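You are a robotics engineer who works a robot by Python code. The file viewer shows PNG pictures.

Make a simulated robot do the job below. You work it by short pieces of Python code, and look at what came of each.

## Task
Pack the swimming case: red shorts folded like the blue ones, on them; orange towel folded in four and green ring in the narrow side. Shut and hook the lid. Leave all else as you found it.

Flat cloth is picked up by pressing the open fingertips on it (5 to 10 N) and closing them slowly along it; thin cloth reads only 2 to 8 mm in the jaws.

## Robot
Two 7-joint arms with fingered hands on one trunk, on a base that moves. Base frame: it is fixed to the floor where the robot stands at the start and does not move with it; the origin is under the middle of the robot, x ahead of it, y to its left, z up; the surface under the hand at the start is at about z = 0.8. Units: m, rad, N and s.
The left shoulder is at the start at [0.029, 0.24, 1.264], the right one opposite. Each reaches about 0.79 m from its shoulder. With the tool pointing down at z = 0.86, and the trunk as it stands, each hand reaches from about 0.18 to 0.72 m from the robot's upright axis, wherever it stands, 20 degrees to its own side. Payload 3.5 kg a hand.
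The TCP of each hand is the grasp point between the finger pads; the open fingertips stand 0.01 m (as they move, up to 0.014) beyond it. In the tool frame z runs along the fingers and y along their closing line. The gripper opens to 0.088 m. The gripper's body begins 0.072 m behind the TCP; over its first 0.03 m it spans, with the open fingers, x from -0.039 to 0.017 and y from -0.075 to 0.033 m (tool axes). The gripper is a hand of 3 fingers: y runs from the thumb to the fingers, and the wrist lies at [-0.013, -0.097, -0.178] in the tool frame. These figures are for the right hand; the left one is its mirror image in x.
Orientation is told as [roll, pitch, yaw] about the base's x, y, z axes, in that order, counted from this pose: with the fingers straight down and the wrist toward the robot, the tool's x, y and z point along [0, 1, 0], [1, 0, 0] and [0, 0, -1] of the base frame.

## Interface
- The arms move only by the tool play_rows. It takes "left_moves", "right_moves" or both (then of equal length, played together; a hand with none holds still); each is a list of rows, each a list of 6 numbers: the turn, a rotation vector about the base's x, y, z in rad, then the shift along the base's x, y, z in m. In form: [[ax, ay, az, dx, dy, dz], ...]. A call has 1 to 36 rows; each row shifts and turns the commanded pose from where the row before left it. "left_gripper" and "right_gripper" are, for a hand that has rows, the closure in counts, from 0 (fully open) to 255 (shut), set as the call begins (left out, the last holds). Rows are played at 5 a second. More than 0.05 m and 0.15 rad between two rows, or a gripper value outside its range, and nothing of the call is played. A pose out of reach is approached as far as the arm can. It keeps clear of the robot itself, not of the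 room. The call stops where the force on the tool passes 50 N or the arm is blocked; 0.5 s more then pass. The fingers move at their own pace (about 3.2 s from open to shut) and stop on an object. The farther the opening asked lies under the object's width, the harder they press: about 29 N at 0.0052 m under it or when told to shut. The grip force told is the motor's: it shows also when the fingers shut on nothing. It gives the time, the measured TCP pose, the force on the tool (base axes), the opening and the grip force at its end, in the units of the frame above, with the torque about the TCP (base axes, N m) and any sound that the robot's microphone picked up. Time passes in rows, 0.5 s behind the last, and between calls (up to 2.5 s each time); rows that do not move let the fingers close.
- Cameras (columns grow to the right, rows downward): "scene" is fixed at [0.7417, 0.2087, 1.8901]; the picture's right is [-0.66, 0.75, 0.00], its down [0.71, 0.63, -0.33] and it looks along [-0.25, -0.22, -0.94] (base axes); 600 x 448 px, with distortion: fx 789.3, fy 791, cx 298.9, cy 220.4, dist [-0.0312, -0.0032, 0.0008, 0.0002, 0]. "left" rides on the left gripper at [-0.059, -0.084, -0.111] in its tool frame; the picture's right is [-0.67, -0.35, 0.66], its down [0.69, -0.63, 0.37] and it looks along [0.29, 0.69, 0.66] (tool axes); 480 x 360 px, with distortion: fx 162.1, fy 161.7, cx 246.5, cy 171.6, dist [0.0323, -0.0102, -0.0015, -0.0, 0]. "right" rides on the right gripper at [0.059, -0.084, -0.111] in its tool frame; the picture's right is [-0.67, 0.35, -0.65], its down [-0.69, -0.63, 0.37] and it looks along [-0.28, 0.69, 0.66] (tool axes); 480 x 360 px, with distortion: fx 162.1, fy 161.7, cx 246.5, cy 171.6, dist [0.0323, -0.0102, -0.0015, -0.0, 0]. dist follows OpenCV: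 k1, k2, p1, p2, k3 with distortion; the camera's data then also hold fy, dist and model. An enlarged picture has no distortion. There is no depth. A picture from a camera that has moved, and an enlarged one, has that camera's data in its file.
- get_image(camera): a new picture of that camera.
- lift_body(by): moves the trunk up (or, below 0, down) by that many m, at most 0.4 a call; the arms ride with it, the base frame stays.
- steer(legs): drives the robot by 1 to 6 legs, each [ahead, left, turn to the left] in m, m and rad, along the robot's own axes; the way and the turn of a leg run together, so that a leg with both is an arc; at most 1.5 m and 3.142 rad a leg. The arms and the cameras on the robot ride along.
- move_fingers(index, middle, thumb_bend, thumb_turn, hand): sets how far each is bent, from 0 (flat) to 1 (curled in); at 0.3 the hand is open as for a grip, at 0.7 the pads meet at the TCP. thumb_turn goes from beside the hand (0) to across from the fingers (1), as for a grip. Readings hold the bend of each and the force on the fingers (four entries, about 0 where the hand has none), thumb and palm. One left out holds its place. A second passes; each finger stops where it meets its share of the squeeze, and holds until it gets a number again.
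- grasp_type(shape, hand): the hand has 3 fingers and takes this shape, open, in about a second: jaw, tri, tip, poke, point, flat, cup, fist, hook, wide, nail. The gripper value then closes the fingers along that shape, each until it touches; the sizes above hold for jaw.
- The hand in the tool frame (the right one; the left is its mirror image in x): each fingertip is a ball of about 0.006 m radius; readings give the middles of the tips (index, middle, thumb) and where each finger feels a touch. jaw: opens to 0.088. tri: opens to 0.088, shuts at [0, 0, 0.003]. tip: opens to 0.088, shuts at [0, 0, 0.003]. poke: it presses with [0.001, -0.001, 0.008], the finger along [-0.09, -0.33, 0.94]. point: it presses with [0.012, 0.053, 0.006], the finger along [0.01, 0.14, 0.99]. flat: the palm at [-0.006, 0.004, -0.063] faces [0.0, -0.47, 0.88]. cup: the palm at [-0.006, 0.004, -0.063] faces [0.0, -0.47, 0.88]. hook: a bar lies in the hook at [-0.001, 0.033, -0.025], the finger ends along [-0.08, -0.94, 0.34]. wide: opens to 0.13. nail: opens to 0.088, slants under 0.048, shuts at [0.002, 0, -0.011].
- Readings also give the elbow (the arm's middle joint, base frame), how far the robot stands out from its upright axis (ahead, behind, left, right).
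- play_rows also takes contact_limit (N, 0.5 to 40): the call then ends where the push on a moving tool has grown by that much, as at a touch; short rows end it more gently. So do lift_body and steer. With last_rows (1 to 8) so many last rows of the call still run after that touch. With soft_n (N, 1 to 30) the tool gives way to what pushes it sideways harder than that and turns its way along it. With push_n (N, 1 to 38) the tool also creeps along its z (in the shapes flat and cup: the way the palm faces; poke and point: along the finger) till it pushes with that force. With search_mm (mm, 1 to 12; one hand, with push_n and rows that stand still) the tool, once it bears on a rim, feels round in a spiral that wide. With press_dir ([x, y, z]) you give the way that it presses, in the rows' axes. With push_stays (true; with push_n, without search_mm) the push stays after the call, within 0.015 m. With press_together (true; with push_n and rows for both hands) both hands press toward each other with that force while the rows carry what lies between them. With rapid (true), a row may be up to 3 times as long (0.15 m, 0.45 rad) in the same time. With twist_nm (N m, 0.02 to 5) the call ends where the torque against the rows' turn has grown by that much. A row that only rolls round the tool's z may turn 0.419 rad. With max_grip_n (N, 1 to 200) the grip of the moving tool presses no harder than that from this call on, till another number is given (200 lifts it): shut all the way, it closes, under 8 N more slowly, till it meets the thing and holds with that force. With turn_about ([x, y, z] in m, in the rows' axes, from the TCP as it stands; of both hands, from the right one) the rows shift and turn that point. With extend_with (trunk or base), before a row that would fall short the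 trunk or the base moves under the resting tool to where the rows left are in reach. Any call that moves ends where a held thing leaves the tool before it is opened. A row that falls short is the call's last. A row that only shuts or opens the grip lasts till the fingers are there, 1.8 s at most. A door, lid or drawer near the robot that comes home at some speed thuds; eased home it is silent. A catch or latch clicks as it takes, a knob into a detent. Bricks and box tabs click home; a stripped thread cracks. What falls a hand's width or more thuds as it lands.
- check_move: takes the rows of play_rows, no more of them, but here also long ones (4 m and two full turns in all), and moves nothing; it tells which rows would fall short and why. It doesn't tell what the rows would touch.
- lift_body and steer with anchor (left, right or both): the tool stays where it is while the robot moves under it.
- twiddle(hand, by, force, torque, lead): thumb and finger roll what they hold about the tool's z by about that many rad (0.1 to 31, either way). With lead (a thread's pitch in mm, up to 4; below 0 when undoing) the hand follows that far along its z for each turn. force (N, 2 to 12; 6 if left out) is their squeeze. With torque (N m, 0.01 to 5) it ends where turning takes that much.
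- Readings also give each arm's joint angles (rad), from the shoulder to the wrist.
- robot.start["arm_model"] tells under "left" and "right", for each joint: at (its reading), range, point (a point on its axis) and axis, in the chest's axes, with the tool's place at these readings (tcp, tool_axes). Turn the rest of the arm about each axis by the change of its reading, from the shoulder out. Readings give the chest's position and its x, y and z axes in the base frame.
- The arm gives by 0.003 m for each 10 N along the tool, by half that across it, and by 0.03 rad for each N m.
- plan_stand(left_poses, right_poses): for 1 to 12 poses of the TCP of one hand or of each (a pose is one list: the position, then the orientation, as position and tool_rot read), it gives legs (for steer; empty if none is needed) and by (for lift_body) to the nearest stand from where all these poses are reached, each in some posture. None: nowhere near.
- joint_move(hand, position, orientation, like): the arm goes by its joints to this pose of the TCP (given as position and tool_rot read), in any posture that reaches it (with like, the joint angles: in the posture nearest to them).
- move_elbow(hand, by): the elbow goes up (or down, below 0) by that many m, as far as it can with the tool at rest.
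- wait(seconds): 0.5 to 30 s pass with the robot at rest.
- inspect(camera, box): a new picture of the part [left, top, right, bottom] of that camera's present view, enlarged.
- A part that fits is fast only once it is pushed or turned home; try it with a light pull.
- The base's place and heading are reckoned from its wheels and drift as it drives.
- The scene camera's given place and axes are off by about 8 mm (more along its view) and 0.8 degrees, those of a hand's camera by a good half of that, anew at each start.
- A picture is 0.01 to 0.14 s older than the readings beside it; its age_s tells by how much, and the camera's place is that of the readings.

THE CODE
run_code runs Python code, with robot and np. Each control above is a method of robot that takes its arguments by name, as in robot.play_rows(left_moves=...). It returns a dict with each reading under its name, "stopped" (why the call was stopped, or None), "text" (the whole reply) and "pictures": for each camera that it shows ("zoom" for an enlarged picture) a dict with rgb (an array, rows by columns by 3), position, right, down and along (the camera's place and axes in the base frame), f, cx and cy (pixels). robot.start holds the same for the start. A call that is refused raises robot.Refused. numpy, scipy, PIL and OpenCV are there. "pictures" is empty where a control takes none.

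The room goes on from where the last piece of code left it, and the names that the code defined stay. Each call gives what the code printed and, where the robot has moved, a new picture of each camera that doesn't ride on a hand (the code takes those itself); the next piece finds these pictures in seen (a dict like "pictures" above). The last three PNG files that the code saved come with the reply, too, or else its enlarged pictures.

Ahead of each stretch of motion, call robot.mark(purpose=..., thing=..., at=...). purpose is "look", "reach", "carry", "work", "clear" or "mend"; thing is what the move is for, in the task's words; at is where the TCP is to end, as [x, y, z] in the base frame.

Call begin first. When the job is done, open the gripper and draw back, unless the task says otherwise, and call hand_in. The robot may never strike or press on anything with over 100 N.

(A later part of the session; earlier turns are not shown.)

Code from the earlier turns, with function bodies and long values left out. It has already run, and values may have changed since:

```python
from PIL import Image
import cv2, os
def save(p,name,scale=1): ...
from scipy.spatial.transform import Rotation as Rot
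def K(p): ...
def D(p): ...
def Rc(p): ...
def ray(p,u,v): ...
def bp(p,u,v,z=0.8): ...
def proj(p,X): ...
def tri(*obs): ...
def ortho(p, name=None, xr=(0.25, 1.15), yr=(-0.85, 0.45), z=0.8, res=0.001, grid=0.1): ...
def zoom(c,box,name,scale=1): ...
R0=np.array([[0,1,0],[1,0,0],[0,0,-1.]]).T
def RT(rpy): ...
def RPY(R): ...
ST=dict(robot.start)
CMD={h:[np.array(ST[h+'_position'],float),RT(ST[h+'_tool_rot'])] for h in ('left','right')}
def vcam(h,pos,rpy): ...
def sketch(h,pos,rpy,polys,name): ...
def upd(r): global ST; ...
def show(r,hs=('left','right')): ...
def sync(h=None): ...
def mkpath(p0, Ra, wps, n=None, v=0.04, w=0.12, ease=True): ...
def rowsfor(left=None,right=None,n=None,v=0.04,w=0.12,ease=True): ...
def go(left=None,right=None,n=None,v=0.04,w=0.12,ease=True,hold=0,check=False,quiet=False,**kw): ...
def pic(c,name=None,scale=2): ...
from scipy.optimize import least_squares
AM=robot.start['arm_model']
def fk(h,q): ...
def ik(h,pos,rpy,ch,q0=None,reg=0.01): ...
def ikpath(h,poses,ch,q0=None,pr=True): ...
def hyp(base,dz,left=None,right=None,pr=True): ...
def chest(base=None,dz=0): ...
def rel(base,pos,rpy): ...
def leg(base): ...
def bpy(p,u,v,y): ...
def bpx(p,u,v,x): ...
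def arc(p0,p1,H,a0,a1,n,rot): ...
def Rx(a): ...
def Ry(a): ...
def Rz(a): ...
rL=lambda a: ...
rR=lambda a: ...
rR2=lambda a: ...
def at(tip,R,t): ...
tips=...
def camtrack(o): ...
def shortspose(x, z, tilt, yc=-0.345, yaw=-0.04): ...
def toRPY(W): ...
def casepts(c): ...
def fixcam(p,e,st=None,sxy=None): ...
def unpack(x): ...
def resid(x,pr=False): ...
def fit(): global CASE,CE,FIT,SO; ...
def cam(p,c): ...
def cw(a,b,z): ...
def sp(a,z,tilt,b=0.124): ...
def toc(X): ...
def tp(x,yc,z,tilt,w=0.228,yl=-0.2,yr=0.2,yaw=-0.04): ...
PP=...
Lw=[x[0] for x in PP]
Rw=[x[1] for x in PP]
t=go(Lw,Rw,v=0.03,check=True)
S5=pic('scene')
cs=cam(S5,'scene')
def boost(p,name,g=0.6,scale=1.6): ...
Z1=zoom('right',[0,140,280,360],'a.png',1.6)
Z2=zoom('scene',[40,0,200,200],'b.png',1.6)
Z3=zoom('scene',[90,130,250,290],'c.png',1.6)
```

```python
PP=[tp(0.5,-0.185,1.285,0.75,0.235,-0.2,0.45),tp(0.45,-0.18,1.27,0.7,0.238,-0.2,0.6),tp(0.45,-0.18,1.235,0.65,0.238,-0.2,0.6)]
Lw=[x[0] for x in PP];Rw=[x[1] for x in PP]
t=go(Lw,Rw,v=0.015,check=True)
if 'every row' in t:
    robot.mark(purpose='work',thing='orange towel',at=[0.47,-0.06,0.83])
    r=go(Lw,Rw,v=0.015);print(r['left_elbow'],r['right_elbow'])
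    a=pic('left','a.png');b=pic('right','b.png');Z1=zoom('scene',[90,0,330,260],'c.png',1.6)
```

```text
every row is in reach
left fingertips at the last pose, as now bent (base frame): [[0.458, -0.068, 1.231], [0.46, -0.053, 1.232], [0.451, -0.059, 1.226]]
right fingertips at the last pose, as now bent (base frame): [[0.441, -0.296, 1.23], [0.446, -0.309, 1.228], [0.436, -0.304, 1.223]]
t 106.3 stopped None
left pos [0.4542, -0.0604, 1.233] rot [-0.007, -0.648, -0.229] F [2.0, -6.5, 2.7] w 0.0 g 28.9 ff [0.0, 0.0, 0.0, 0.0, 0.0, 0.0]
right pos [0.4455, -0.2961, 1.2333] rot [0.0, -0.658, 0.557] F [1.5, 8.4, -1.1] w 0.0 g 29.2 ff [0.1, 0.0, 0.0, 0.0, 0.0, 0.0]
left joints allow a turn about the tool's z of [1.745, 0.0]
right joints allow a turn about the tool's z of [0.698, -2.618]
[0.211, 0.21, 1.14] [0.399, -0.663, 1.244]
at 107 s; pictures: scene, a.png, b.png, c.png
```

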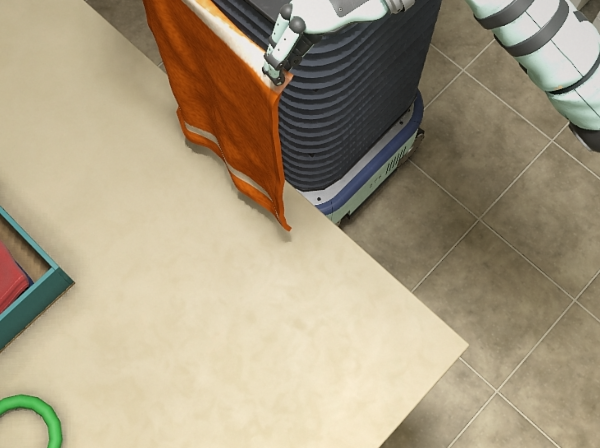

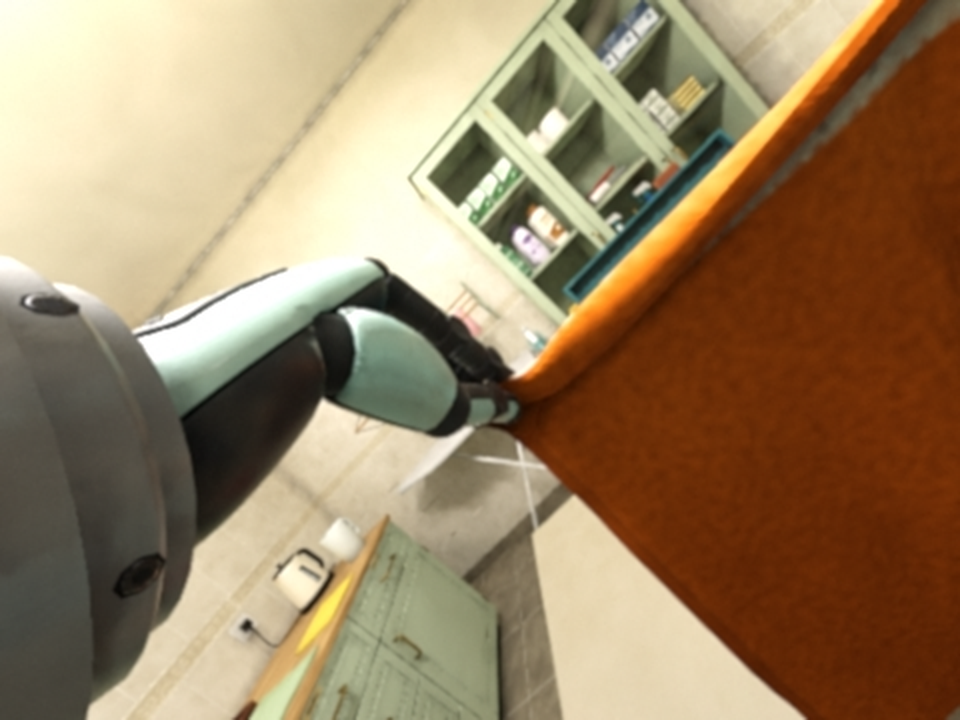

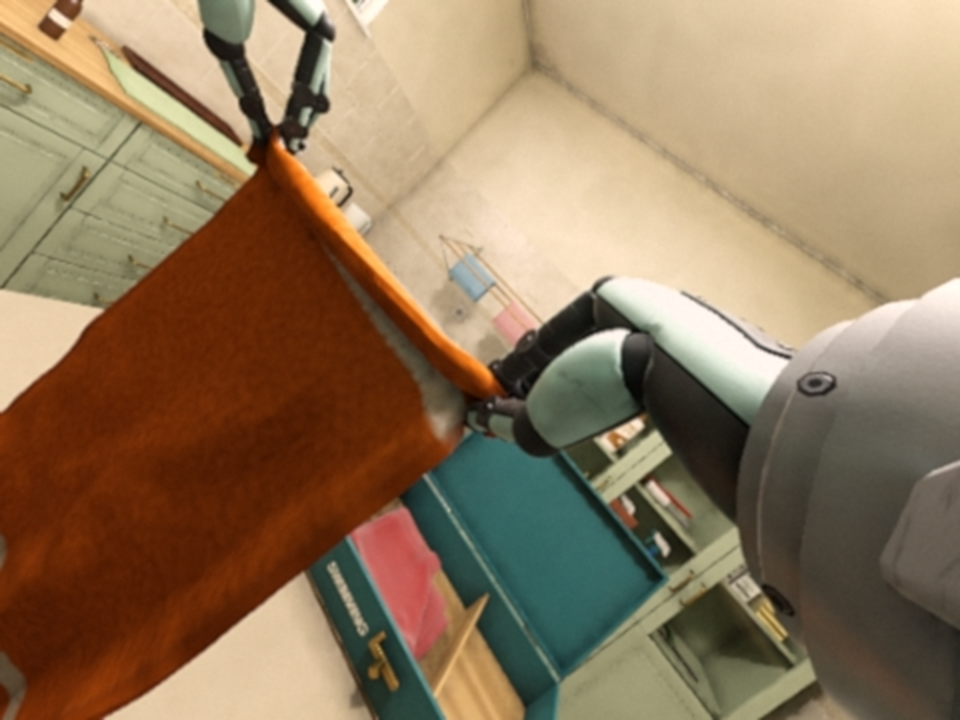

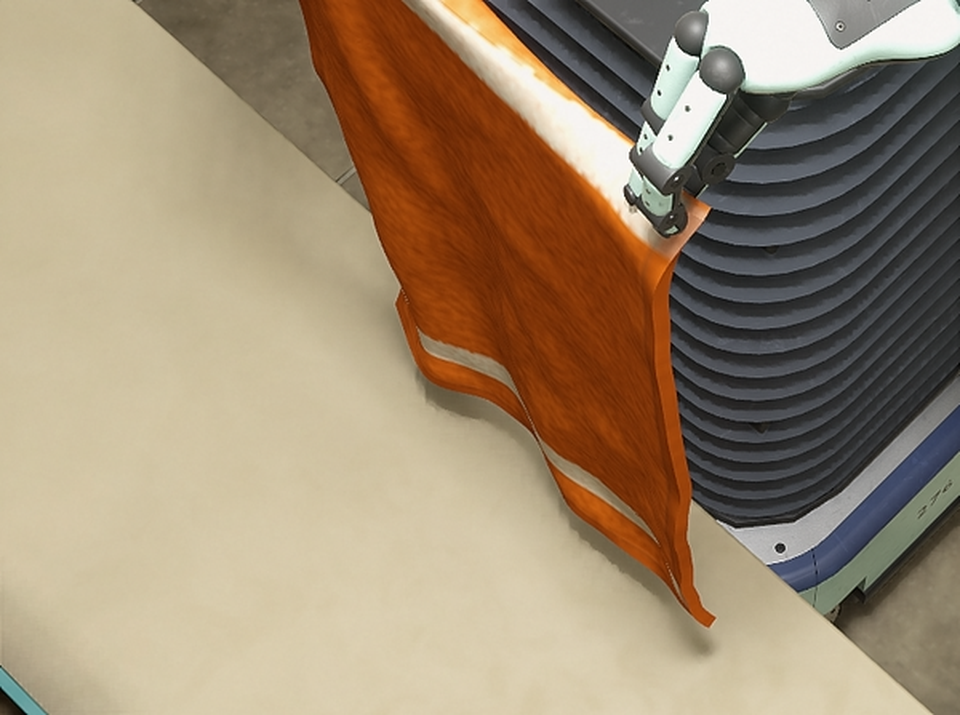

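```python
cz=cam(Z1,'scene')
g=bp(cz,708/1.6,651/1.6,0.8);print('shadow',g)
for z in (0.81,0.82,0.83,0.84,0.85): print(z,bp(cz,712/1.6,624/1.6,z),bp(cz,398/1.6,300/1.6,z),bp(cz,425/1.6,375/1.6,z))
cb=cam(b,'right')
for z in (0.82,0.84,0.86,0.88): print(z,bp(cb,22/2,705/2,z))
```

```text
shadow [ 0.4697 -0.0296  0.8   ]
0.81 [ 0.4594 -0.0357  0.81  ] [ 0.4295 -0.2951  0.81  ] [ 0.4533 -0.2517  0.81  ]
0.82 [ 0.462  -0.0335  0.82  ] [ 0.4324 -0.2904  0.82  ] [ 0.4559 -0.2475  0.82  ]
0.83 [ 0.4645 -0.0313  0.83  ] [ 0.4352 -0.2858  0.83  ] [ 0.4586 -0.2432  0.83  ]
0.84 [ 0.4671 -0.029   0.84  ] [ 0.4381 -0.2812  0.84  ] [ 0.4612 -0.239   0.84  ]
0.85 [ 0.4697 -0.0268  0.85  ] [ 0.4409 -0.2766  0.85  ] [ 0.4639 -0.2348  0.85  ]
0.82 [ 0.464  -0.2354  0.82  ]
0.84 [ 0.4564 -0.2392  0.84  ]
0.86 [ 0.4487 -0.243   0.86  ]
0.88 [ 0.441  -0.2467  0.88  ]
at 107 s; pictures: none, as the robot has not moved
```

```python
PP=[tp(0.452,-0.175,1.205,0.62,0.232,-0.2,0.55),tp(0.478,-0.175,1.178,0.6,0.231,-0.2,0.5),tp(0.58,-0.179,1.085,0.45,0.231,-0.2,0.45),tp(0.68,-0.183,0.992,0.35,0.231,-0.2,0.4)]
Lw=[x[0] for x in PP];Rw=[x[1] for x in PP]
t=go(Lw,Rw,v=0.015,check=True)
if 'every row' in t:
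    r=go(Lw,Rw,v=0.015);print(r['left_elbow'],r['right_elbow'])
    a=pic('left','a.png');b=pic('right','b.png');S6=pic('scene')
    ortho(cam(S6,'scene'),'c.png',xr=(0.35,0.8),yr=(-0.45,0.1),z=0.805,res=0.0006,grid=0.05)
```

```text
every row is in reach
left fingertips at the last pose, as now bent (base frame): [[0.688, -0.074, 0.987], [0.69, -0.059, 0.987], [0.679, -0.066, 0.984]]
right fingertips at the last pose, as now bent (base frame): [[0.673, -0.294, 0.988], [0.673, -0.309, 0.987], [0.665, -0.301, 0.985]]
t 115.6 stopped None
left pos [0.6852, -0.0667, 0.9893] rot [0.0, -0.353, -0.241] F [2.7, -1.8, 1.6] w 0.0 g 29.5 ff [0.1, 0.0, 0.0, 0.1, 0.0, 0.0]
right pos [0.6757, -0.2959, 0.9907] rot [-0.003, -0.356, 0.358] F [0.6, 3.2, -0.1] w 0.0 g 29.0 ff [0.0, 0.0, 0.0, 0.0, 0.0, 0.0]
left joints allow a turn about the tool's z of [0.698, -0.349]
right joints allow a turn about the tool's z of [1.571, -1.92]
[0.319, 0.102, 1.271] [0.417, -0.624, 1.108]
at 116 s; pictures: scene, a.png, b.png, c.png
```

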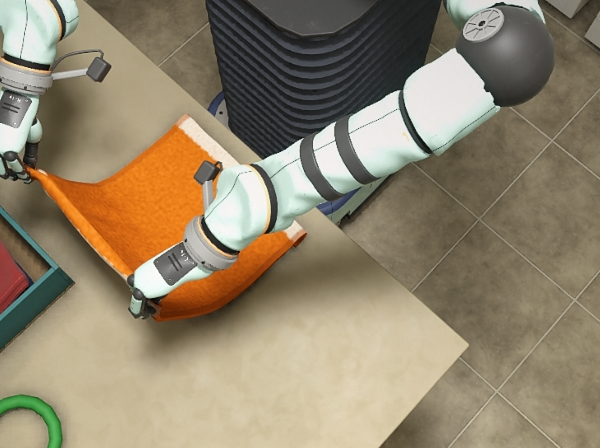

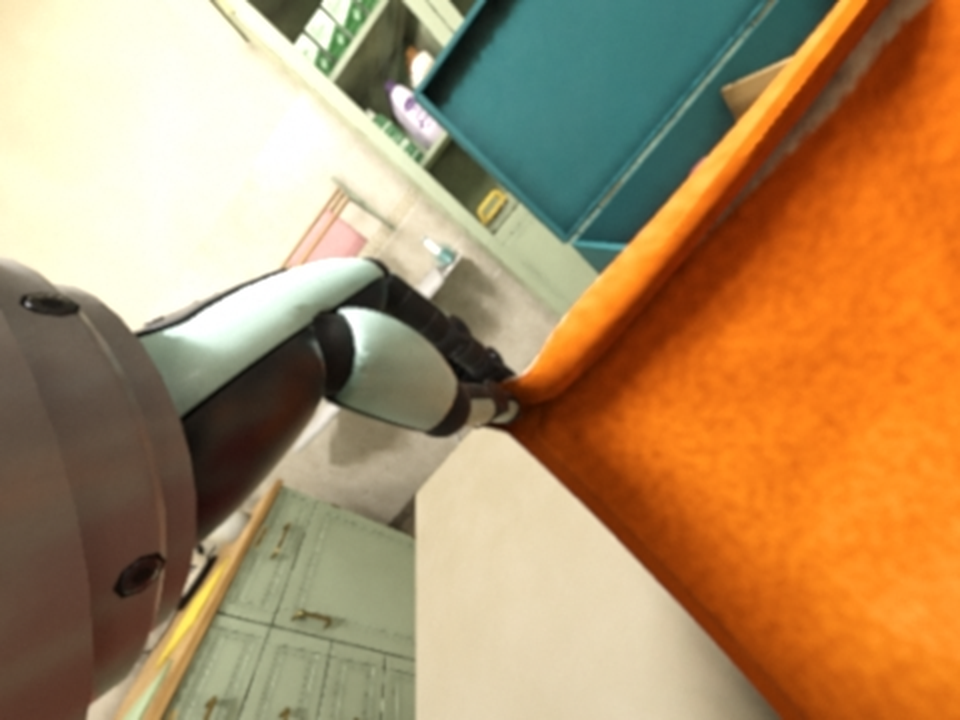

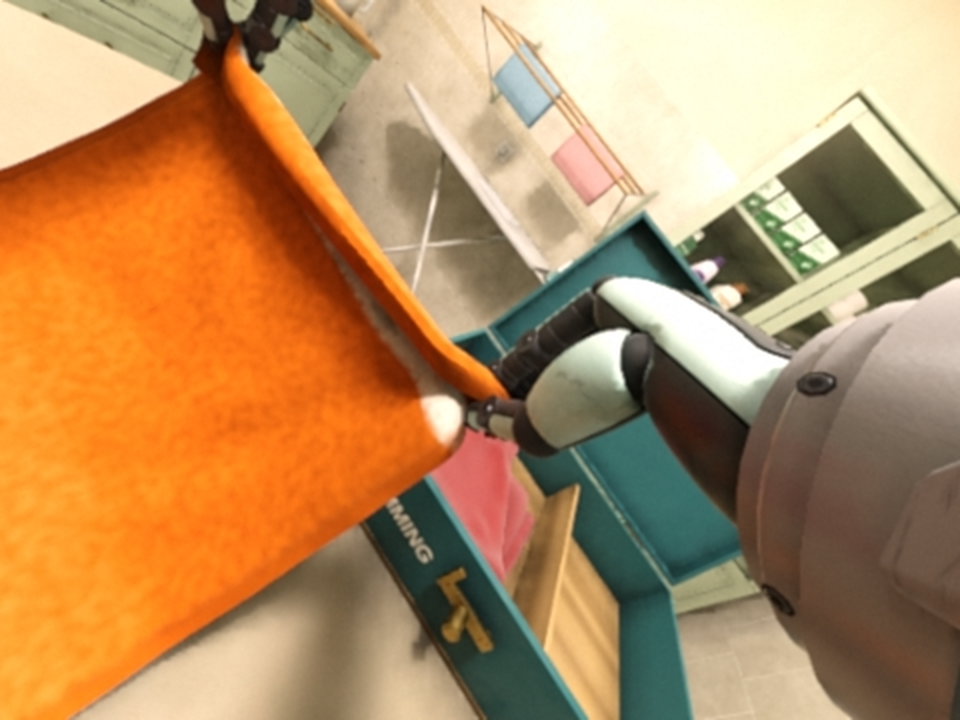

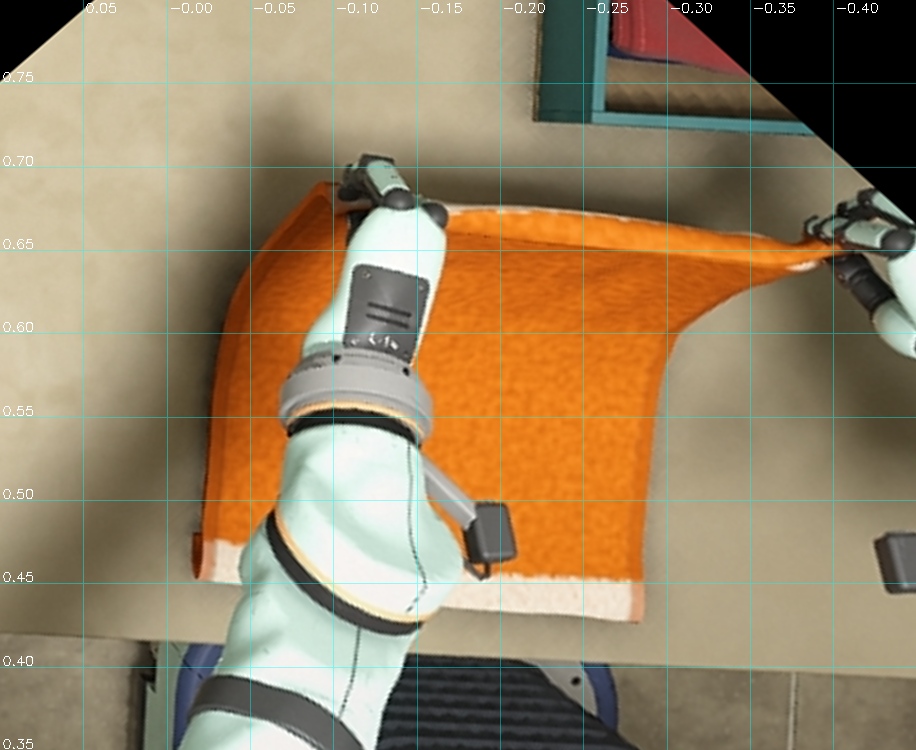

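```python
PP=[tp(0.60,-0.175,1.085,0.45,0.231,-0.1,0.45),tp(0.52,-0.15,1.18,0.6,0.231,0.0,0.5),tp(0.495,-0.125,1.215,0.65,0.231,0.0,0.55),tp(0.515,-0.12,1.197,0.62,0.231,0.0,0.55)]
Lw=[x[0] for x in PP];Rw=[x[1] for x in PP]
t=go(Lw,Rw,v=0.02,check=True)
print(ST['left_joint angles'])
ikpath('left',Lw,chest(),ST['left_joint angles'])
if 'every row' in t:
    robot.mark(purpose='mend',thing='orange towel',at=list(Lw[-1][0]))
    r=go(Lw,Rw,v=0.02);print(r['left_elbow'],r['right_elbow'])
    Z1=zoom('scene',[130,60,360,300],'c.png',1.6);b=pic('right','b.png')
```

```text
every row is in reach
left fingertips at the last pose, as now bent (base frame): [[0.525, -0.01, 1.193], [0.524, 0.005, 1.193], [0.515, -0.004, 1.187]]
right fingertips at the last pose, as now bent (base frame): [[0.508, -0.231, 1.193], [0.511, -0.246, 1.191], [0.502, -0.239, 1.187]]
[-1.094, 2.513, 0.909, 1.688, 0.625, -0.361, 1.775]
left [ 0.6  -0.06  1.08] q [-0.82  2.18  0.96  2.12  0.91 -0.76  1.68] err 0.000 0.00 elbow [0.24 0.16 1.28] wrist [ 0.44 -0.02  1.2 ]
left [ 0.52 -0.03  1.18] q [-0.68  1.84  1.22  2.4   1.22 -1.15  1.58] err 0.000 0.00 elbow [0.16 0.2  1.24] wrist [ 0.34 -0.01  1.27]
left [ 0.5  -0.01  1.22] q [-0.64  1.7   1.33  2.41  1.38 -1.18  1.41] err 0.000 0.00 elbow [0.13 0.21 1.22] wrist [0.32 0.01 1.3 ]
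left [ 0.52 -0.    1.2 ] q [-0.67  1.73  1.26  2.36  1.3  -1.1   1.41] err 0.000 0.00 elbow [0.14 0.21 1.22] wrist [0.34 0.02 1.29]
t 119.9 stopped None
left pos [0.5201, -0.0031, 1.1938] rot [-0.005, -0.614, -0.037] F [1.5, -2.4, 2.2] w 0.0 g 28.6 ff [0.1, 0.0, 0.1, 0.0, 0.0, 0.0]
right pos [0.5111, -0.2332, 1.1954] rot [-0.002, -0.623, 0.506] F [0.6, 5.2, 0.7] w 0.0 g 29.0 ff [0.1, 0.1, 0.1, 0.0, 0.0, 0.1]
left joints allow a turn about the tool's z of [1.745, -1.047]
right joints allow a turn about the tool's z of [0.698, -3.142]
[0.142, 0.214, 1.21] [0.422, -0.604, 1.212]
at 120 s; pictures: scene, c.png, b.png
```

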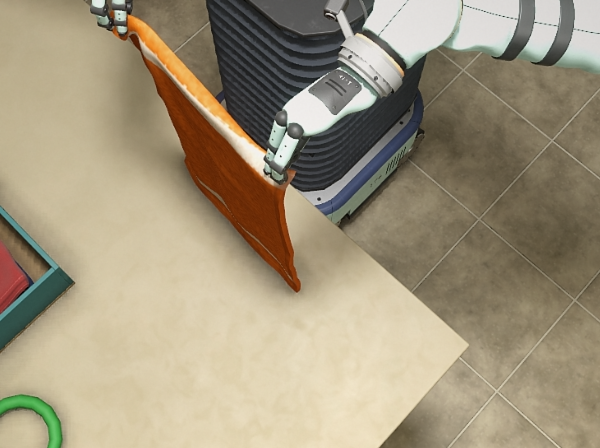

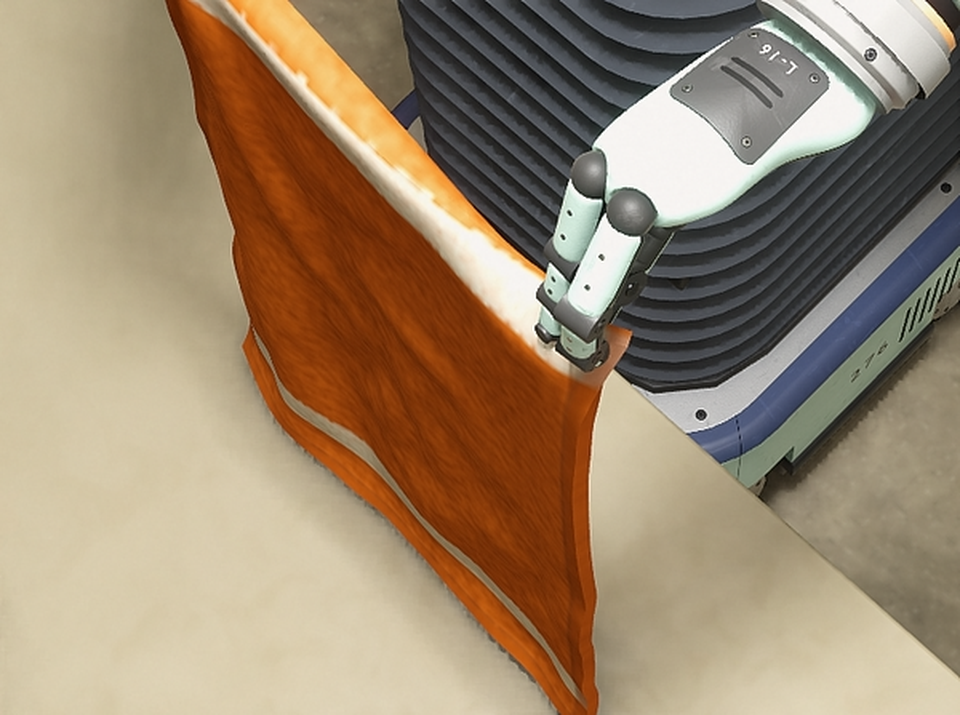

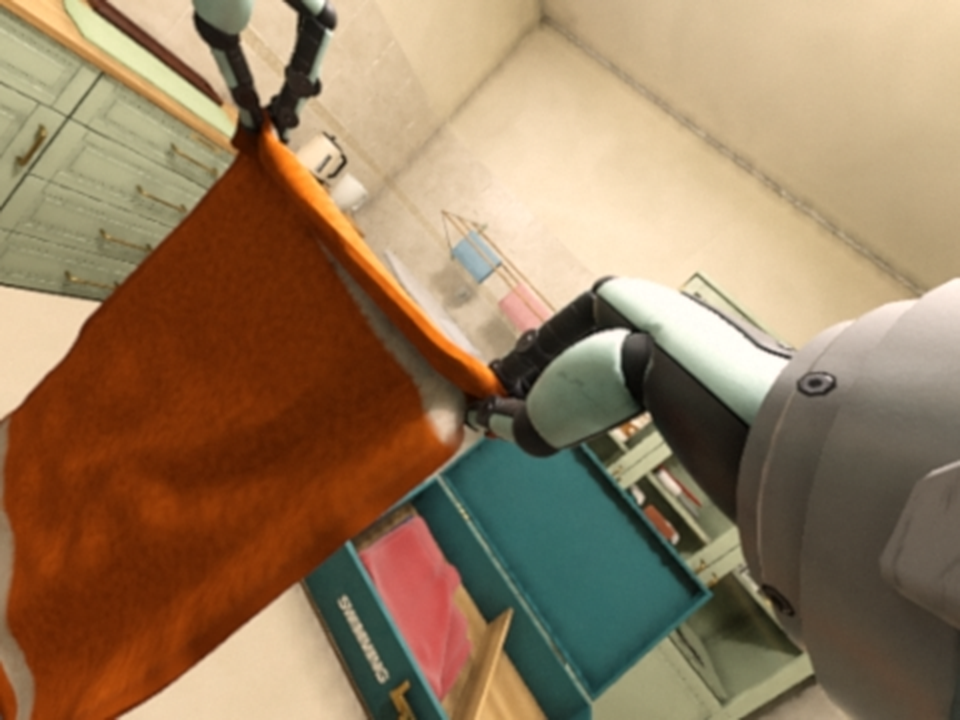

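```python
print(bp(cam(seen['scene'],'scene'),297,292,0.803))
PP=[tp(0.555,-0.10,1.190,0.62,0.231,0.0,0.55),tp(0.585,-0.088,1.178,0.62,0.231,0.0,0.55),tp(0.615,-0.085,1.155,0.62,0.231,0.0,0.55)]
rest=[tp(0.77,-0.09,1.0,0.62,0.231,0.0,0.55)]
Lw=[x[0] for x in PP];Rw=[x[1] for x in PP]
t=go(Lw+[rest[0][0]],Rw+[rest[0][1]],v=0.015,check=True)
t=go(Lw,Rw,v=0.012,check=True)
if 'every row' in t:
    robot.mark(purpose='work',thing='orange towel',at=[0.57,0.03,0.83])
    r=go(Lw,Rw,v=0.012);print(r['left_elbow'],r['right_elbow'])
    Z1=zoom('scene',[130,100,370,360],'c.png',1.6);b=pic('right','b.png')
```

```text
[0.529 0.03  0.803]
every row is in reach
left fingertips at the last pose, as now bent (base frame): [[0.779, 0.02, 0.996], [0.779, 0.035, 0.996], [0.77, 0.026, 0.99]]
right fingertips at the last pose, as now bent (base frame): [[0.763, -0.201, 0.996], [0.766, -0.216, 0.994], [0.757, -0.209, 0.99]]
every row is in reach
left fingertips at the last pose, as now bent (base frame): [[0.625, 0.025, 1.151], [0.624, 0.04, 1.151], [0.615, 0.031, 1.145]]
right fingertips at the last pose, as now bent (base frame): [[0.608, -0.196, 1.151], [0.611, -0.211, 1.149], [0.602, -0.204, 1.145]]
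t 126.0 stopped None
left pos [0.6201, 0.0314, 1.1521] rot [-0.005, -0.614, -0.038] F [1.2, -1.4, 2.4] w 0.0 g 28.9 ff [0.1, 0.0, 0.0, 0.1, 0.0, 0.1]
right pos [0.6106, -0.1984, 1.1529] rot [-0.002, -0.623, 0.504] F [0.8, 4.5, 0.8] w 0.0 g 29.1 ff [0.0, 0.0, 0.1, 0.0, 0.0, 0.0]
left joints allow a turn about the tool's z of [0.175, -1.396]
right joints allow a turn about the tool's z of [1.222, -2.443]
[0.185, 0.19, 1.263] [0.428, -0.578, 1.176]
at 127 s; pictures: scene, c.png, b.png
```

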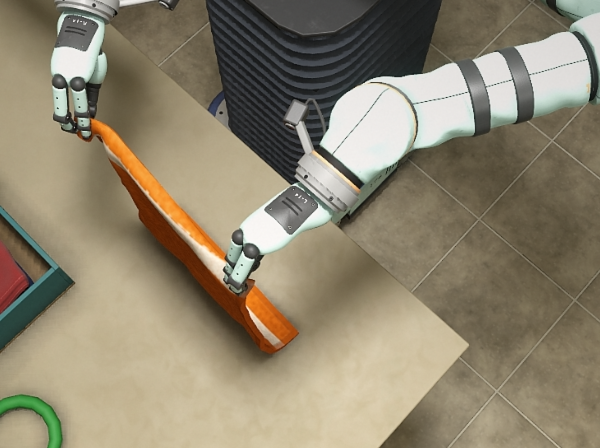

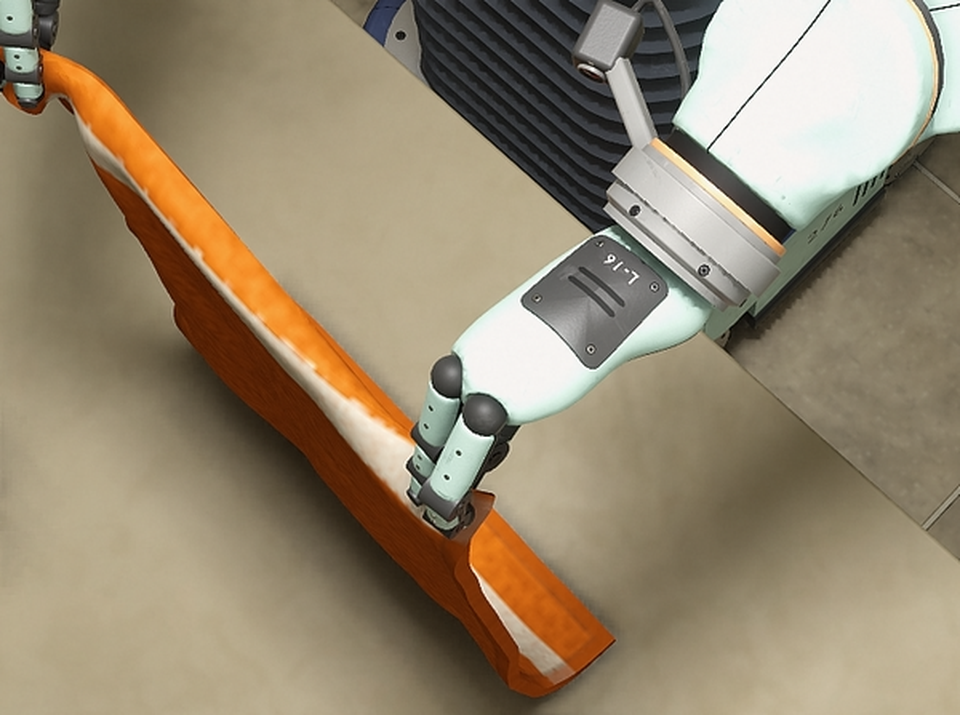

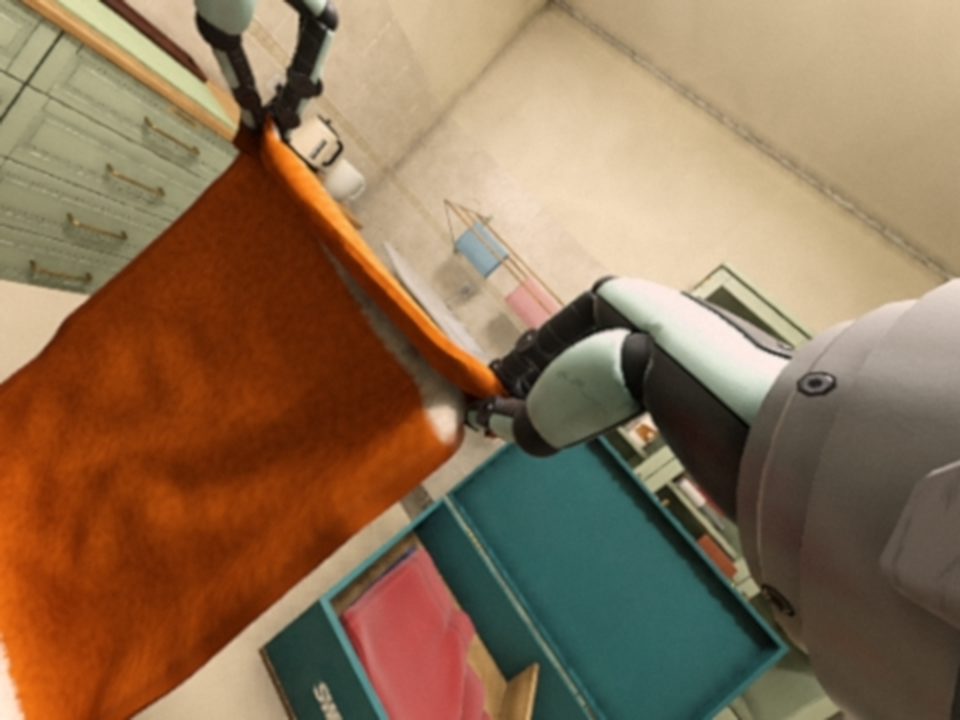

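```python
PP=[tp(0.69,-0.086,1.08,0.62,0.231,0.0,0.55),tp(0.768,-0.088,1.0,0.62,0.231,0.0,0.55)]
Lw=[x[0] for x in PP];Rw=[x[1] for x in PP]
t=go(Lw,Rw,v=0.02,check=True)
if 'every row' in t:
    r=go(Lw,Rw,v=0.02);print(r['left_elbow'],r['right_elbow'])
    b=pic('right','b.png');S6=pic('scene')
    ortho(cam(S6,'scene'),'c.png',xr=(0.45,0.9),yr=(-0.35,0.2),z=0.805,res=0.0006,grid=0.05)
```

```text
left hand would fall short: row 11, 12, 13 (row 11: joint 1, 2 at its end (1 is at the shoulder); short by 0.008 m and 0.0 rad; another posture of the arm reaches the last pose; with extend_with the robot looks for a place from which the rows are in reach)
left fingertips at the last pose, as now bent (base frame): [[0.778, 0.022, 0.996], [0.777, 0.037, 0.996], [0.768, 0.028, 0.99]]
right fingertips at the last pose, as now bent (base frame): [[0.761, -0.199, 0.996], [0.764, -0.214, 0.994], [0.755, -0.207, 0.99]]
at 127 s; pictures: scene
```

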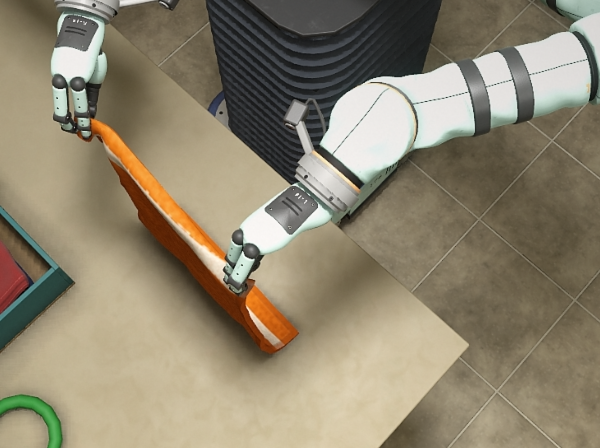

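```python
print(ST['left_joint angles'],ST['left_elbow'])
def swivel(hh,q0,dzs):
    c,C=chest();pos,R=CMD[hh];pt=C.T@(pos-c);Rt=C.T@R;rg=np.array(AM[hh]['range']);q=np.array(q0)
    z0=(C@fk(hh,q)[2][3]+c)[2]
    for dz in dzs:
        qq=q.copy()
        def f(q):
            p,Rr,pts=fk(hh,q);return np.concatenate([(p-pt)*10,Rot.from_matrix(Rr@Rt.T).as_rotvec()*2,[5*((C@pts[3]+c)[2]-z0-dz)],0.005*(q-qq)])
        s=least_squares(f,np.clip(q,rg[:,0]+0.02,rg[:,1]-0.02),bounds=(rg[:,0]+0.01,rg[:,1]-0.01));q=s.x
        print(dz,np.round(q,2),np.round(C@fk(hh,q)[2][3]+c,3),round(s.cost,5))
swivel('left',ST['left_joint angles'],np.arange(-0.02,-0.3,-0.03))
```

```text
[-0.482, 1.97, 0.719, 2.033, 0.951, -0.681, 1.461] [0.185, 0.19, 1.263]
-0.02 [-1.14  1.96  1.38  2.01  0.92 -0.7   1.44] [0.188 0.193 1.257] 0.00253
-0.05 [-1.14  1.95  1.37  2.01  0.9  -0.69  1.45] [0.186 0.194 1.256] 0.02406
-0.08 [-1.14  1.94  1.36  2.02  0.89 -0.67  1.45] [0.183 0.195 1.255] 0.0676
-0.11000000000000001 [-1.14  1.94  1.36  2.03  0.87 -0.66  1.46] [0.181 0.196 1.255] 0.13313
-0.14 [ 0.48  1.43  0.1   2.09  1.18 -1.18  1.1 ] [0.228 0.206 1.123] 6e-05
-0.17 [ 0.51  1.31  0.15  2.1   1.2  -1.29  1.04] [0.242 0.197 1.093] 0.0
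-0.2 [ 0.54  1.18  0.2   2.1   1.21 -1.42  0.99] [0.258 0.182 1.063] 0.0
-0.23 [ 0.59  1.04  0.26  2.1   1.22 -1.56  0.92] [0.277 0.161 1.033] 0.0
-0.26 [ 0.65  0.87  0.34  2.11  1.22 -1.72  0.85] [0.301 0.127 1.003] 0.0
-0.29000000000000004 [ 0.77  0.58  0.48  2.11  1.19 -1.98  0.71] [0.342 0.057 0.973] 0.0
at 127 s; pictures: none, as the robot has not moved
```

```python
def selfm(hh,q0,q1s):
    c,C=chest();pos,R=CMD[hh];pt=C.T@(pos-c);Rt=C.T@R;rg=np.array(AM[hh]['range']);q=np.array(q0)
    for q1 in q1s:
        qq=q.copy()
        def f(q):
            p,Rr,pts=fk(hh,q);return np.concatenate([(p-pt)*10,Rot.from_matrix(Rr@Rt.T).as_rotvec()*2,[(q[0]-q1)],0.005*(q-qq)])
        s=least_squares(f,np.clip(q,rg[:,0]+0.02,rg[:,1]-0.02),bounds=(rg[:,0]+0.01,rg[:,1]-0.01));q=s.x
        print(round(q1,2),np.round(q,2),np.round(C@fk(hh,q)[2][3]+c,3),round(s.cost,5))
selfm('left',ST['left_joint angles'],np.arange(-0.4,0.8,0.1))
for yl,tl in [(0.2,0.62),(0.4,0.62),(-0.2,0.62),(0,0.8),(0.2,0.8),(-0.4,0.62)]:
    PP=[tp(0.69,-0.086,1.08,(0.62+tl)/2,0.231,yl/2,0.55),tp(0.768,-0.088,1.0,tl,0.231,yl,0.55)]
    print(yl,tl,end=' ');go([x[0] for x in PP],None,v=0.02,check=True)
```

```text
-0.4 [-0.4   1.98  0.63  2.03  0.93 -0.67  1.48] [0.188 0.19  1.266] 0.0
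-0.3 [-0.3   1.99  0.53  2.04  0.93 -0.67  1.5 ] [0.188 0.189 1.269] 0.0
-0.2 [-0.2   2.    0.42  2.05  0.92 -0.65  1.51] [0.187 0.188 1.272] 0.0
-0.1 [-0.1   2.02  0.31  2.05  0.9  -0.64  1.54] [0.187 0.185 1.278] 0.0
-0.0 [-0.    2.07  0.18  2.06  0.86 -0.6   1.61] [0.186 0.18  1.29 ] 0.0
0.1 [ 0.09  2.21  0.    2.07  0.68 -0.49  1.84] [0.183 0.159 1.323] 0.00018
0.2 [ 0.18  2.06  0.    2.09  0.85 -0.58  1.6 ] [0.179 0.183 1.288] 0.00224
0.3 [ 0.32  1.83  0.    2.1   1.02 -0.77  1.35] [0.187 0.206 1.228] 0.00242
0.4 [ 0.41  1.68  0.    2.1   1.1  -0.93  1.24] [0.202 0.211 1.188] 0.00043
0.5 [ 0.5   1.77 -0.14  2.1   1.06 -0.85  1.31] [0.199 0.207 1.215] 0.0
0.6 [ 0.6   1.84 -0.28  2.1   1.03 -0.8   1.37] [0.195 0.204 1.232] 0.0
0.7 [ 0.7   1.86 -0.4   2.11  1.01 -0.77  1.39] [0.194 0.202 1.239] 0.0
0.8 [ 0.8   1.87 -0.51  2.12  1.   -0.76  1.4 ] [0.193 0.201 1.243] 0.0
0.2 0.62 left hand would fall short: row 11, 12, 13 (row 11: joint 1, 2 at its end (1 is at the shoulder); short by 0.014 m and 0.017 rad; another posture of the arm reaches the last pose; with extend_with the robot looks for a place from which the rows are in reach)
left fingertips at the last pose, as now bent (base frame): [[0.779, 0.023, 0.996], [0.775, 0.037, 0.996], [0.768, 0.027, 0.99]]
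0.4 0.62 left hand would fall short: row 10, 11, 12, 13 (row 10: joint 1, 2 at its end (1 is at the shoulder); short by 0.007 m and 0.017 rad; another posture of the arm reaches the last pose; with extend_with the robot looks for a place from which the rows are in reach)
left fingertips at the last pose, as now bent (base frame): [[0.78, 0.024, 0.996], [0.773, 0.038, 0.996], [0.769, 0.026, 0.99]]
-0.2 0.62 left hand would fall short: row 10, 11, 12, 13 (row 10: joint 1, 7 at its end (1 is at the shoulder); short by 0.008 m and 0.017 rad; another posture of the arm reaches the last pose; with extend_with the robot looks for a place from which the rows are in reach)
left fingertips at the last pose, as now bent (base frame): [[0.776, 0.021, 0.996], [0.778, 0.036, 0.996], [0.768, 0.029, 0.99]]
0 0.8 left hand would fall short: row 11, 12, 13 (row 11: joint 1, 2 at its end (1 is at the shoulder); short by 0.015 m and 0.017 rad; another posture of the arm reaches the last pose; with extend_with the robot looks for a place from which the rows are in reach)
left fingertips at the last pose, as now bent (base frame): [[0.778, 0.022, 0.997], [0.777, 0.037, 0.997], [0.77, 0.028, 0.99]]
0.2 0.8 left hand would fall short: row 11, 12, 13 (row 11: joint 1, 2 at its end (1 is at the shoulder); short by 0.021 m and 0.017 rad; another posture of the arm reaches the last pose; with extend_with the robot looks for a place from which the rows are in reach)
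left fingertips at the last pose, as now bent (base frame): [[0.779, 0.023, 0.997], [0.775, 0.037, 0.997], [0.77, 0.027, 0.99]]
-0.4 0.62 left hand would fall short: row 8, 9, 10, 11, 12, 13 (row 8: joint 1, 7 at its end (1 is at the shoulder); short by 0.009 m and 0.017 rad; another posture of the arm reaches the last pose; with extend_with the robot looks for a place from which the rows are in reach)
left fingertips at the last pose, as now bent (base frame): [[0.775, 0.02, 0.996], [0.78, 0.035, 0.996], [0.769, 0.03, 0.99]]
at 127 s; pictures: scene
```

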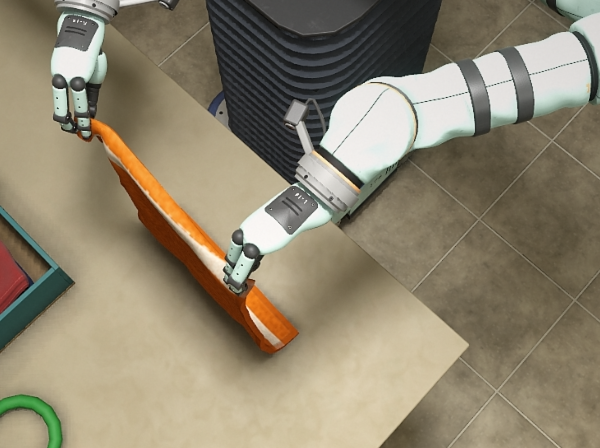

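```python
PP=[tp(0.615,-0.085,1.155,0.62,0.231,0.0,0.55),tp(0.69,-0.086,1.08,0.55,0.231,0.0,0.5),tp(0.768,-0.088,1.0,0.5,0.231,0.0,0.45),tp(0.70,-0.085,0.97,0.35,0.231,0.0,0.4),tp(0.63,-0.08,0.9,0.2,0.231,0,0.35),tp(0.60,-0.08,0.83,0.1,0.231,0,0.3),tp(0.60,-0.08,0.9,0.1,0.231,0,0.3)]
Lw=toRPY([x[0] for x in PP]);Rw=toRPY([x[1] for x in PP])
for base in [(0.16,-0.32,-0.045),(0.15,-0.27,-0.045)]:
    hyp(base,0,Lw,Rw)
# deviation of a joint-space change of posture
q0=np.array(ST['left_joint angles']);c,C=chest()
for q1 in ([0.48,1.43,0.1,2.09,1.18,-1.18,1.1],[0.41,1.68,0,2.1,1.1,-0.93,1.24]):
    q1,_,_,_=ik('left',CMD['left'][0],CMD['left'][1],chest(),q1)
    print(np.round(q1,2),[np.round(C@(fk('left',q0+(q1-q0)*s)[0]-fk('left',q0)[0]),3).tolist() for s in (0.25,0.5,0.75,1)])
```

```text
(0.16, -0.32, -0.045) 0 every row is in reach
left fingertips at the last pose, as now bent (base frame): [[0.512, 0.034, 0.894], [0.511, 0.049, 0.895], [0.501, 0.041, 0.894]]
right fingertips at the last pose, as now bent (base frame): [[0.497, -0.186, 0.896], [0.496, -0.201, 0.896], [0.487, -0.193, 0.896]]
(0.15, -0.27, -0.045) 0 every row is in reach
left fingertips at the last pose, as now bent (base frame): [[0.522, -0.016, 0.894], [0.521, -0.001, 0.895], [0.511, -0.009, 0.894]]
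right fingertips at the last pose, as now bent (base frame): [[0.507, -0.236, 0.896], [0.506, -0.251, 0.896], [0.497, -0.243, 0.896]]
[ 0.48  1.43  0.1   2.09  1.18 -1.18  1.1 ] [[-0.008, 0.039, 0.014], [-0.012, 0.053, 0.013], [-0.008, 0.04, 0.005], [0.002, -0.001, 0.001]]
[ 0.46  1.67 -0.03  2.09  1.11 -0.95  1.24] [[-0.005, 0.022, 0.008], [-0.006, 0.03, 0.008], [-0.004, 0.022, 0.004], [0.002, -0.001, 0.001]]
at 127 s; pictures: scene
```

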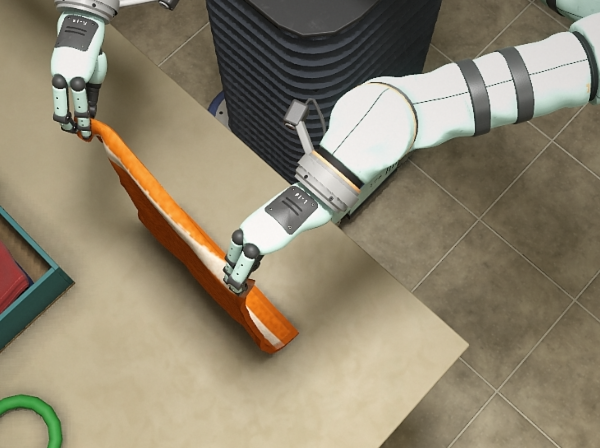

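```python
r=upd(robot.steer(legs=[[0.095,0,0]],anchor='both')); sync(); show(r); print(r['robot x, y, heading'],r['left_elbow'],r['left_joint angles'])
PP=[tp(0.69,-0.086,1.08,0.55,0.231,0.0,0.5),tp(0.768,-0.088,1.0,0.5,0.231,0.0,0.45)]
Lw=[x[0] for x in PP];Rw=[x[1] for x in PP]
t=go(Lw,Rw,v=0.02,check=True)
if 'every row' in t and not r['stopped']:
    r=go(Lw,Rw,v=0.02);print(r['left_elbow'],r['right_elbow'])
    b=pic('right','b.png');S6=pic('scene')
    ortho(cam(S6,'scene'),'c.png',xr=(0.45,0.9),yr=(-0.35,0.2),z=0.805,res=0.0006,grid=0.05)
```

```text
t 129.9 stopped None
left pos [0.6197, 0.0323, 1.1523] rot [-0.003, -0.614, -0.038] F [1.5, -1.5, 3.2] w 0.0 g 28.8 ff [0.0, 0.1, 0.1, 0.0, 0.0, 0.0]
right pos [0.6103, -0.1976, 1.1529] rot [-0.002, -0.621, 0.506] F [1.9, 4.1, -0.2] w 0.0 g 29.1 ff [0.1, 0.0, 0.0, 0.0, 0.1, 0.1]
[0.1577, -0.3239, -0.041] [0.209, 0.216, 1.182] [-0.531, 1.585, 0.986, 2.351, 1.185, -0.984, 1.251]
every row is in reach
left fingertips at the last pose, as now bent (base frame): [[0.776, 0.019, 0.998], [0.776, 0.034, 0.999], [0.767, 0.026, 0.994]]
right fingertips at the last pose, as now bent (base frame): [[0.76, -0.201, 0.998], [0.762, -0.216, 0.996], [0.753, -0.209, 0.993]]
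t 133.1 stopped None
left pos [0.7724, 0.0258, 1.0001] rot [0.0, -0.504, -0.04] F [1.0, -1.5, 1.5] w 0.0 g 28.8 ff [0.0, 0.1, 0.0, 0.0, 0.0, 0.1]
right pos [0.7624, -0.2034, 1.0] rot [0.005, -0.506, 0.41] F [-0.1, 3.1, 0.7] w 0.0 g 28.9 ff [0.1, 0.0, 0.1, 0.1, 0.0, 0.1]
left joints allow a turn about the tool's z of [0.349, -1.047]
right joints allow a turn about the tool's z of [1.222, -0.698]
[0.377, 0.132, 1.273] [0.519, -0.559, 1.111]
at 134 s; pictures: scene, b.png, c.png
```

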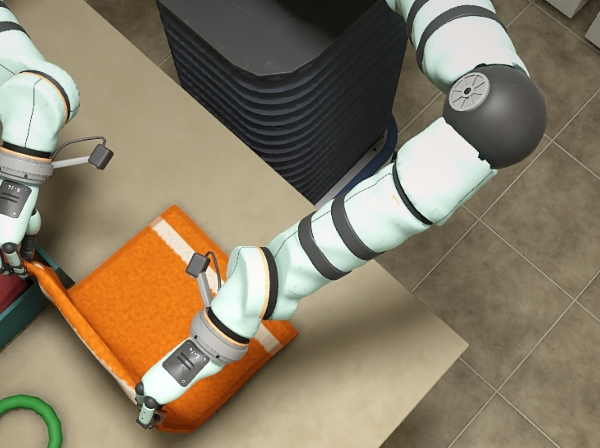

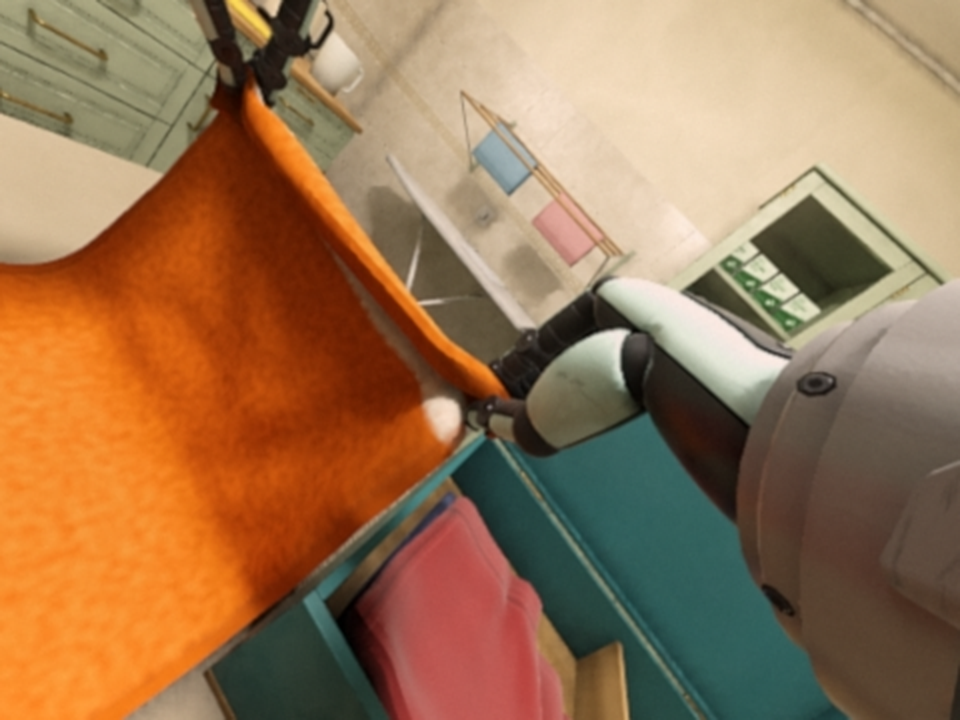

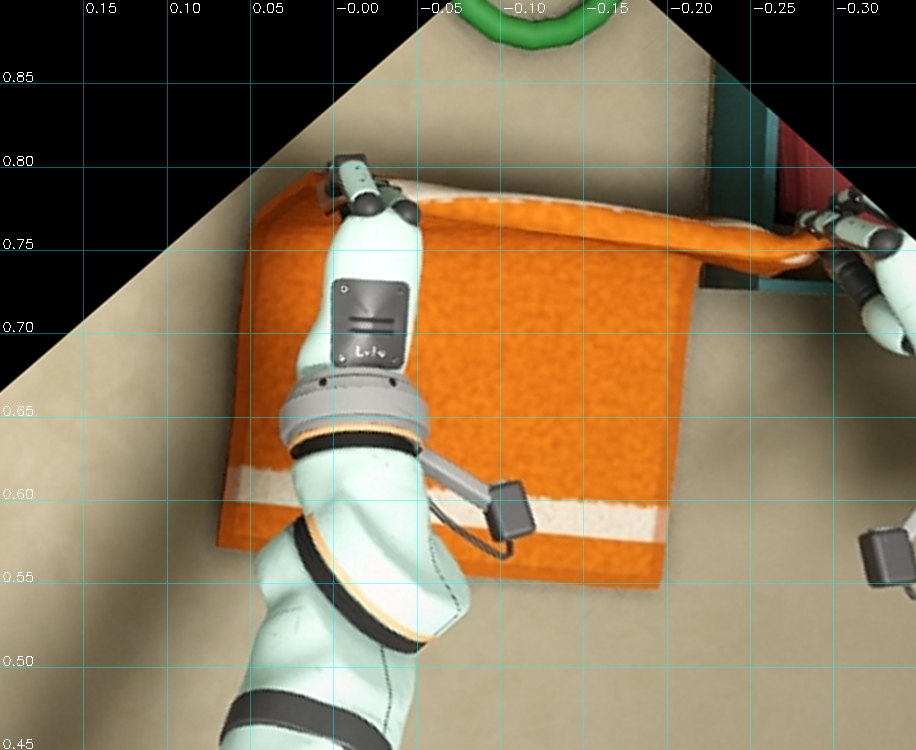

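```python
def overlay(p,pts,name,scale=1.5,r=0.006):
    im=cv2.resize(np.asarray(p['rgb']).astype(np.uint8),None,fx=scale,fy=scale,interpolation=cv2.INTER_CUBIC)
    for X in pts:
        u=proj(p,X)[0]
        if np.all(np.isfinite(u)):
            d=(np.array(X)-p['position'])@np.array(p['along'])
            cv2.circle(im,(int(round((u[0]+0.5)*scale-0.5)),int(round((u[1]+0.5)*scale-0.5))),max(2,int(r*p['f']/d*scale)),(0,255,255),1)
    if name: Image.fromarray(im).save(name)
    return im
z1=cam(zoom('scene',[110,370,210,445],'a.png'),'scene');overlay(z1,tips('left'),'a.png',1.3)
z2=cam(zoom('scene',[0,220,100,295],'b.png'),'scene');overlay(z2,tips('right'),'b.png',1.3)
cb=cam(b,'right');overlay(cb,list(tips('left'))+list(tips('right'))+[cw(0,0,0.802),cw(0,0,0.885),cw(CASE[4],0,0.885)],'c.png',2.5);
```

```text
at 134 s; pictures: a.png, b.png, c.png
```

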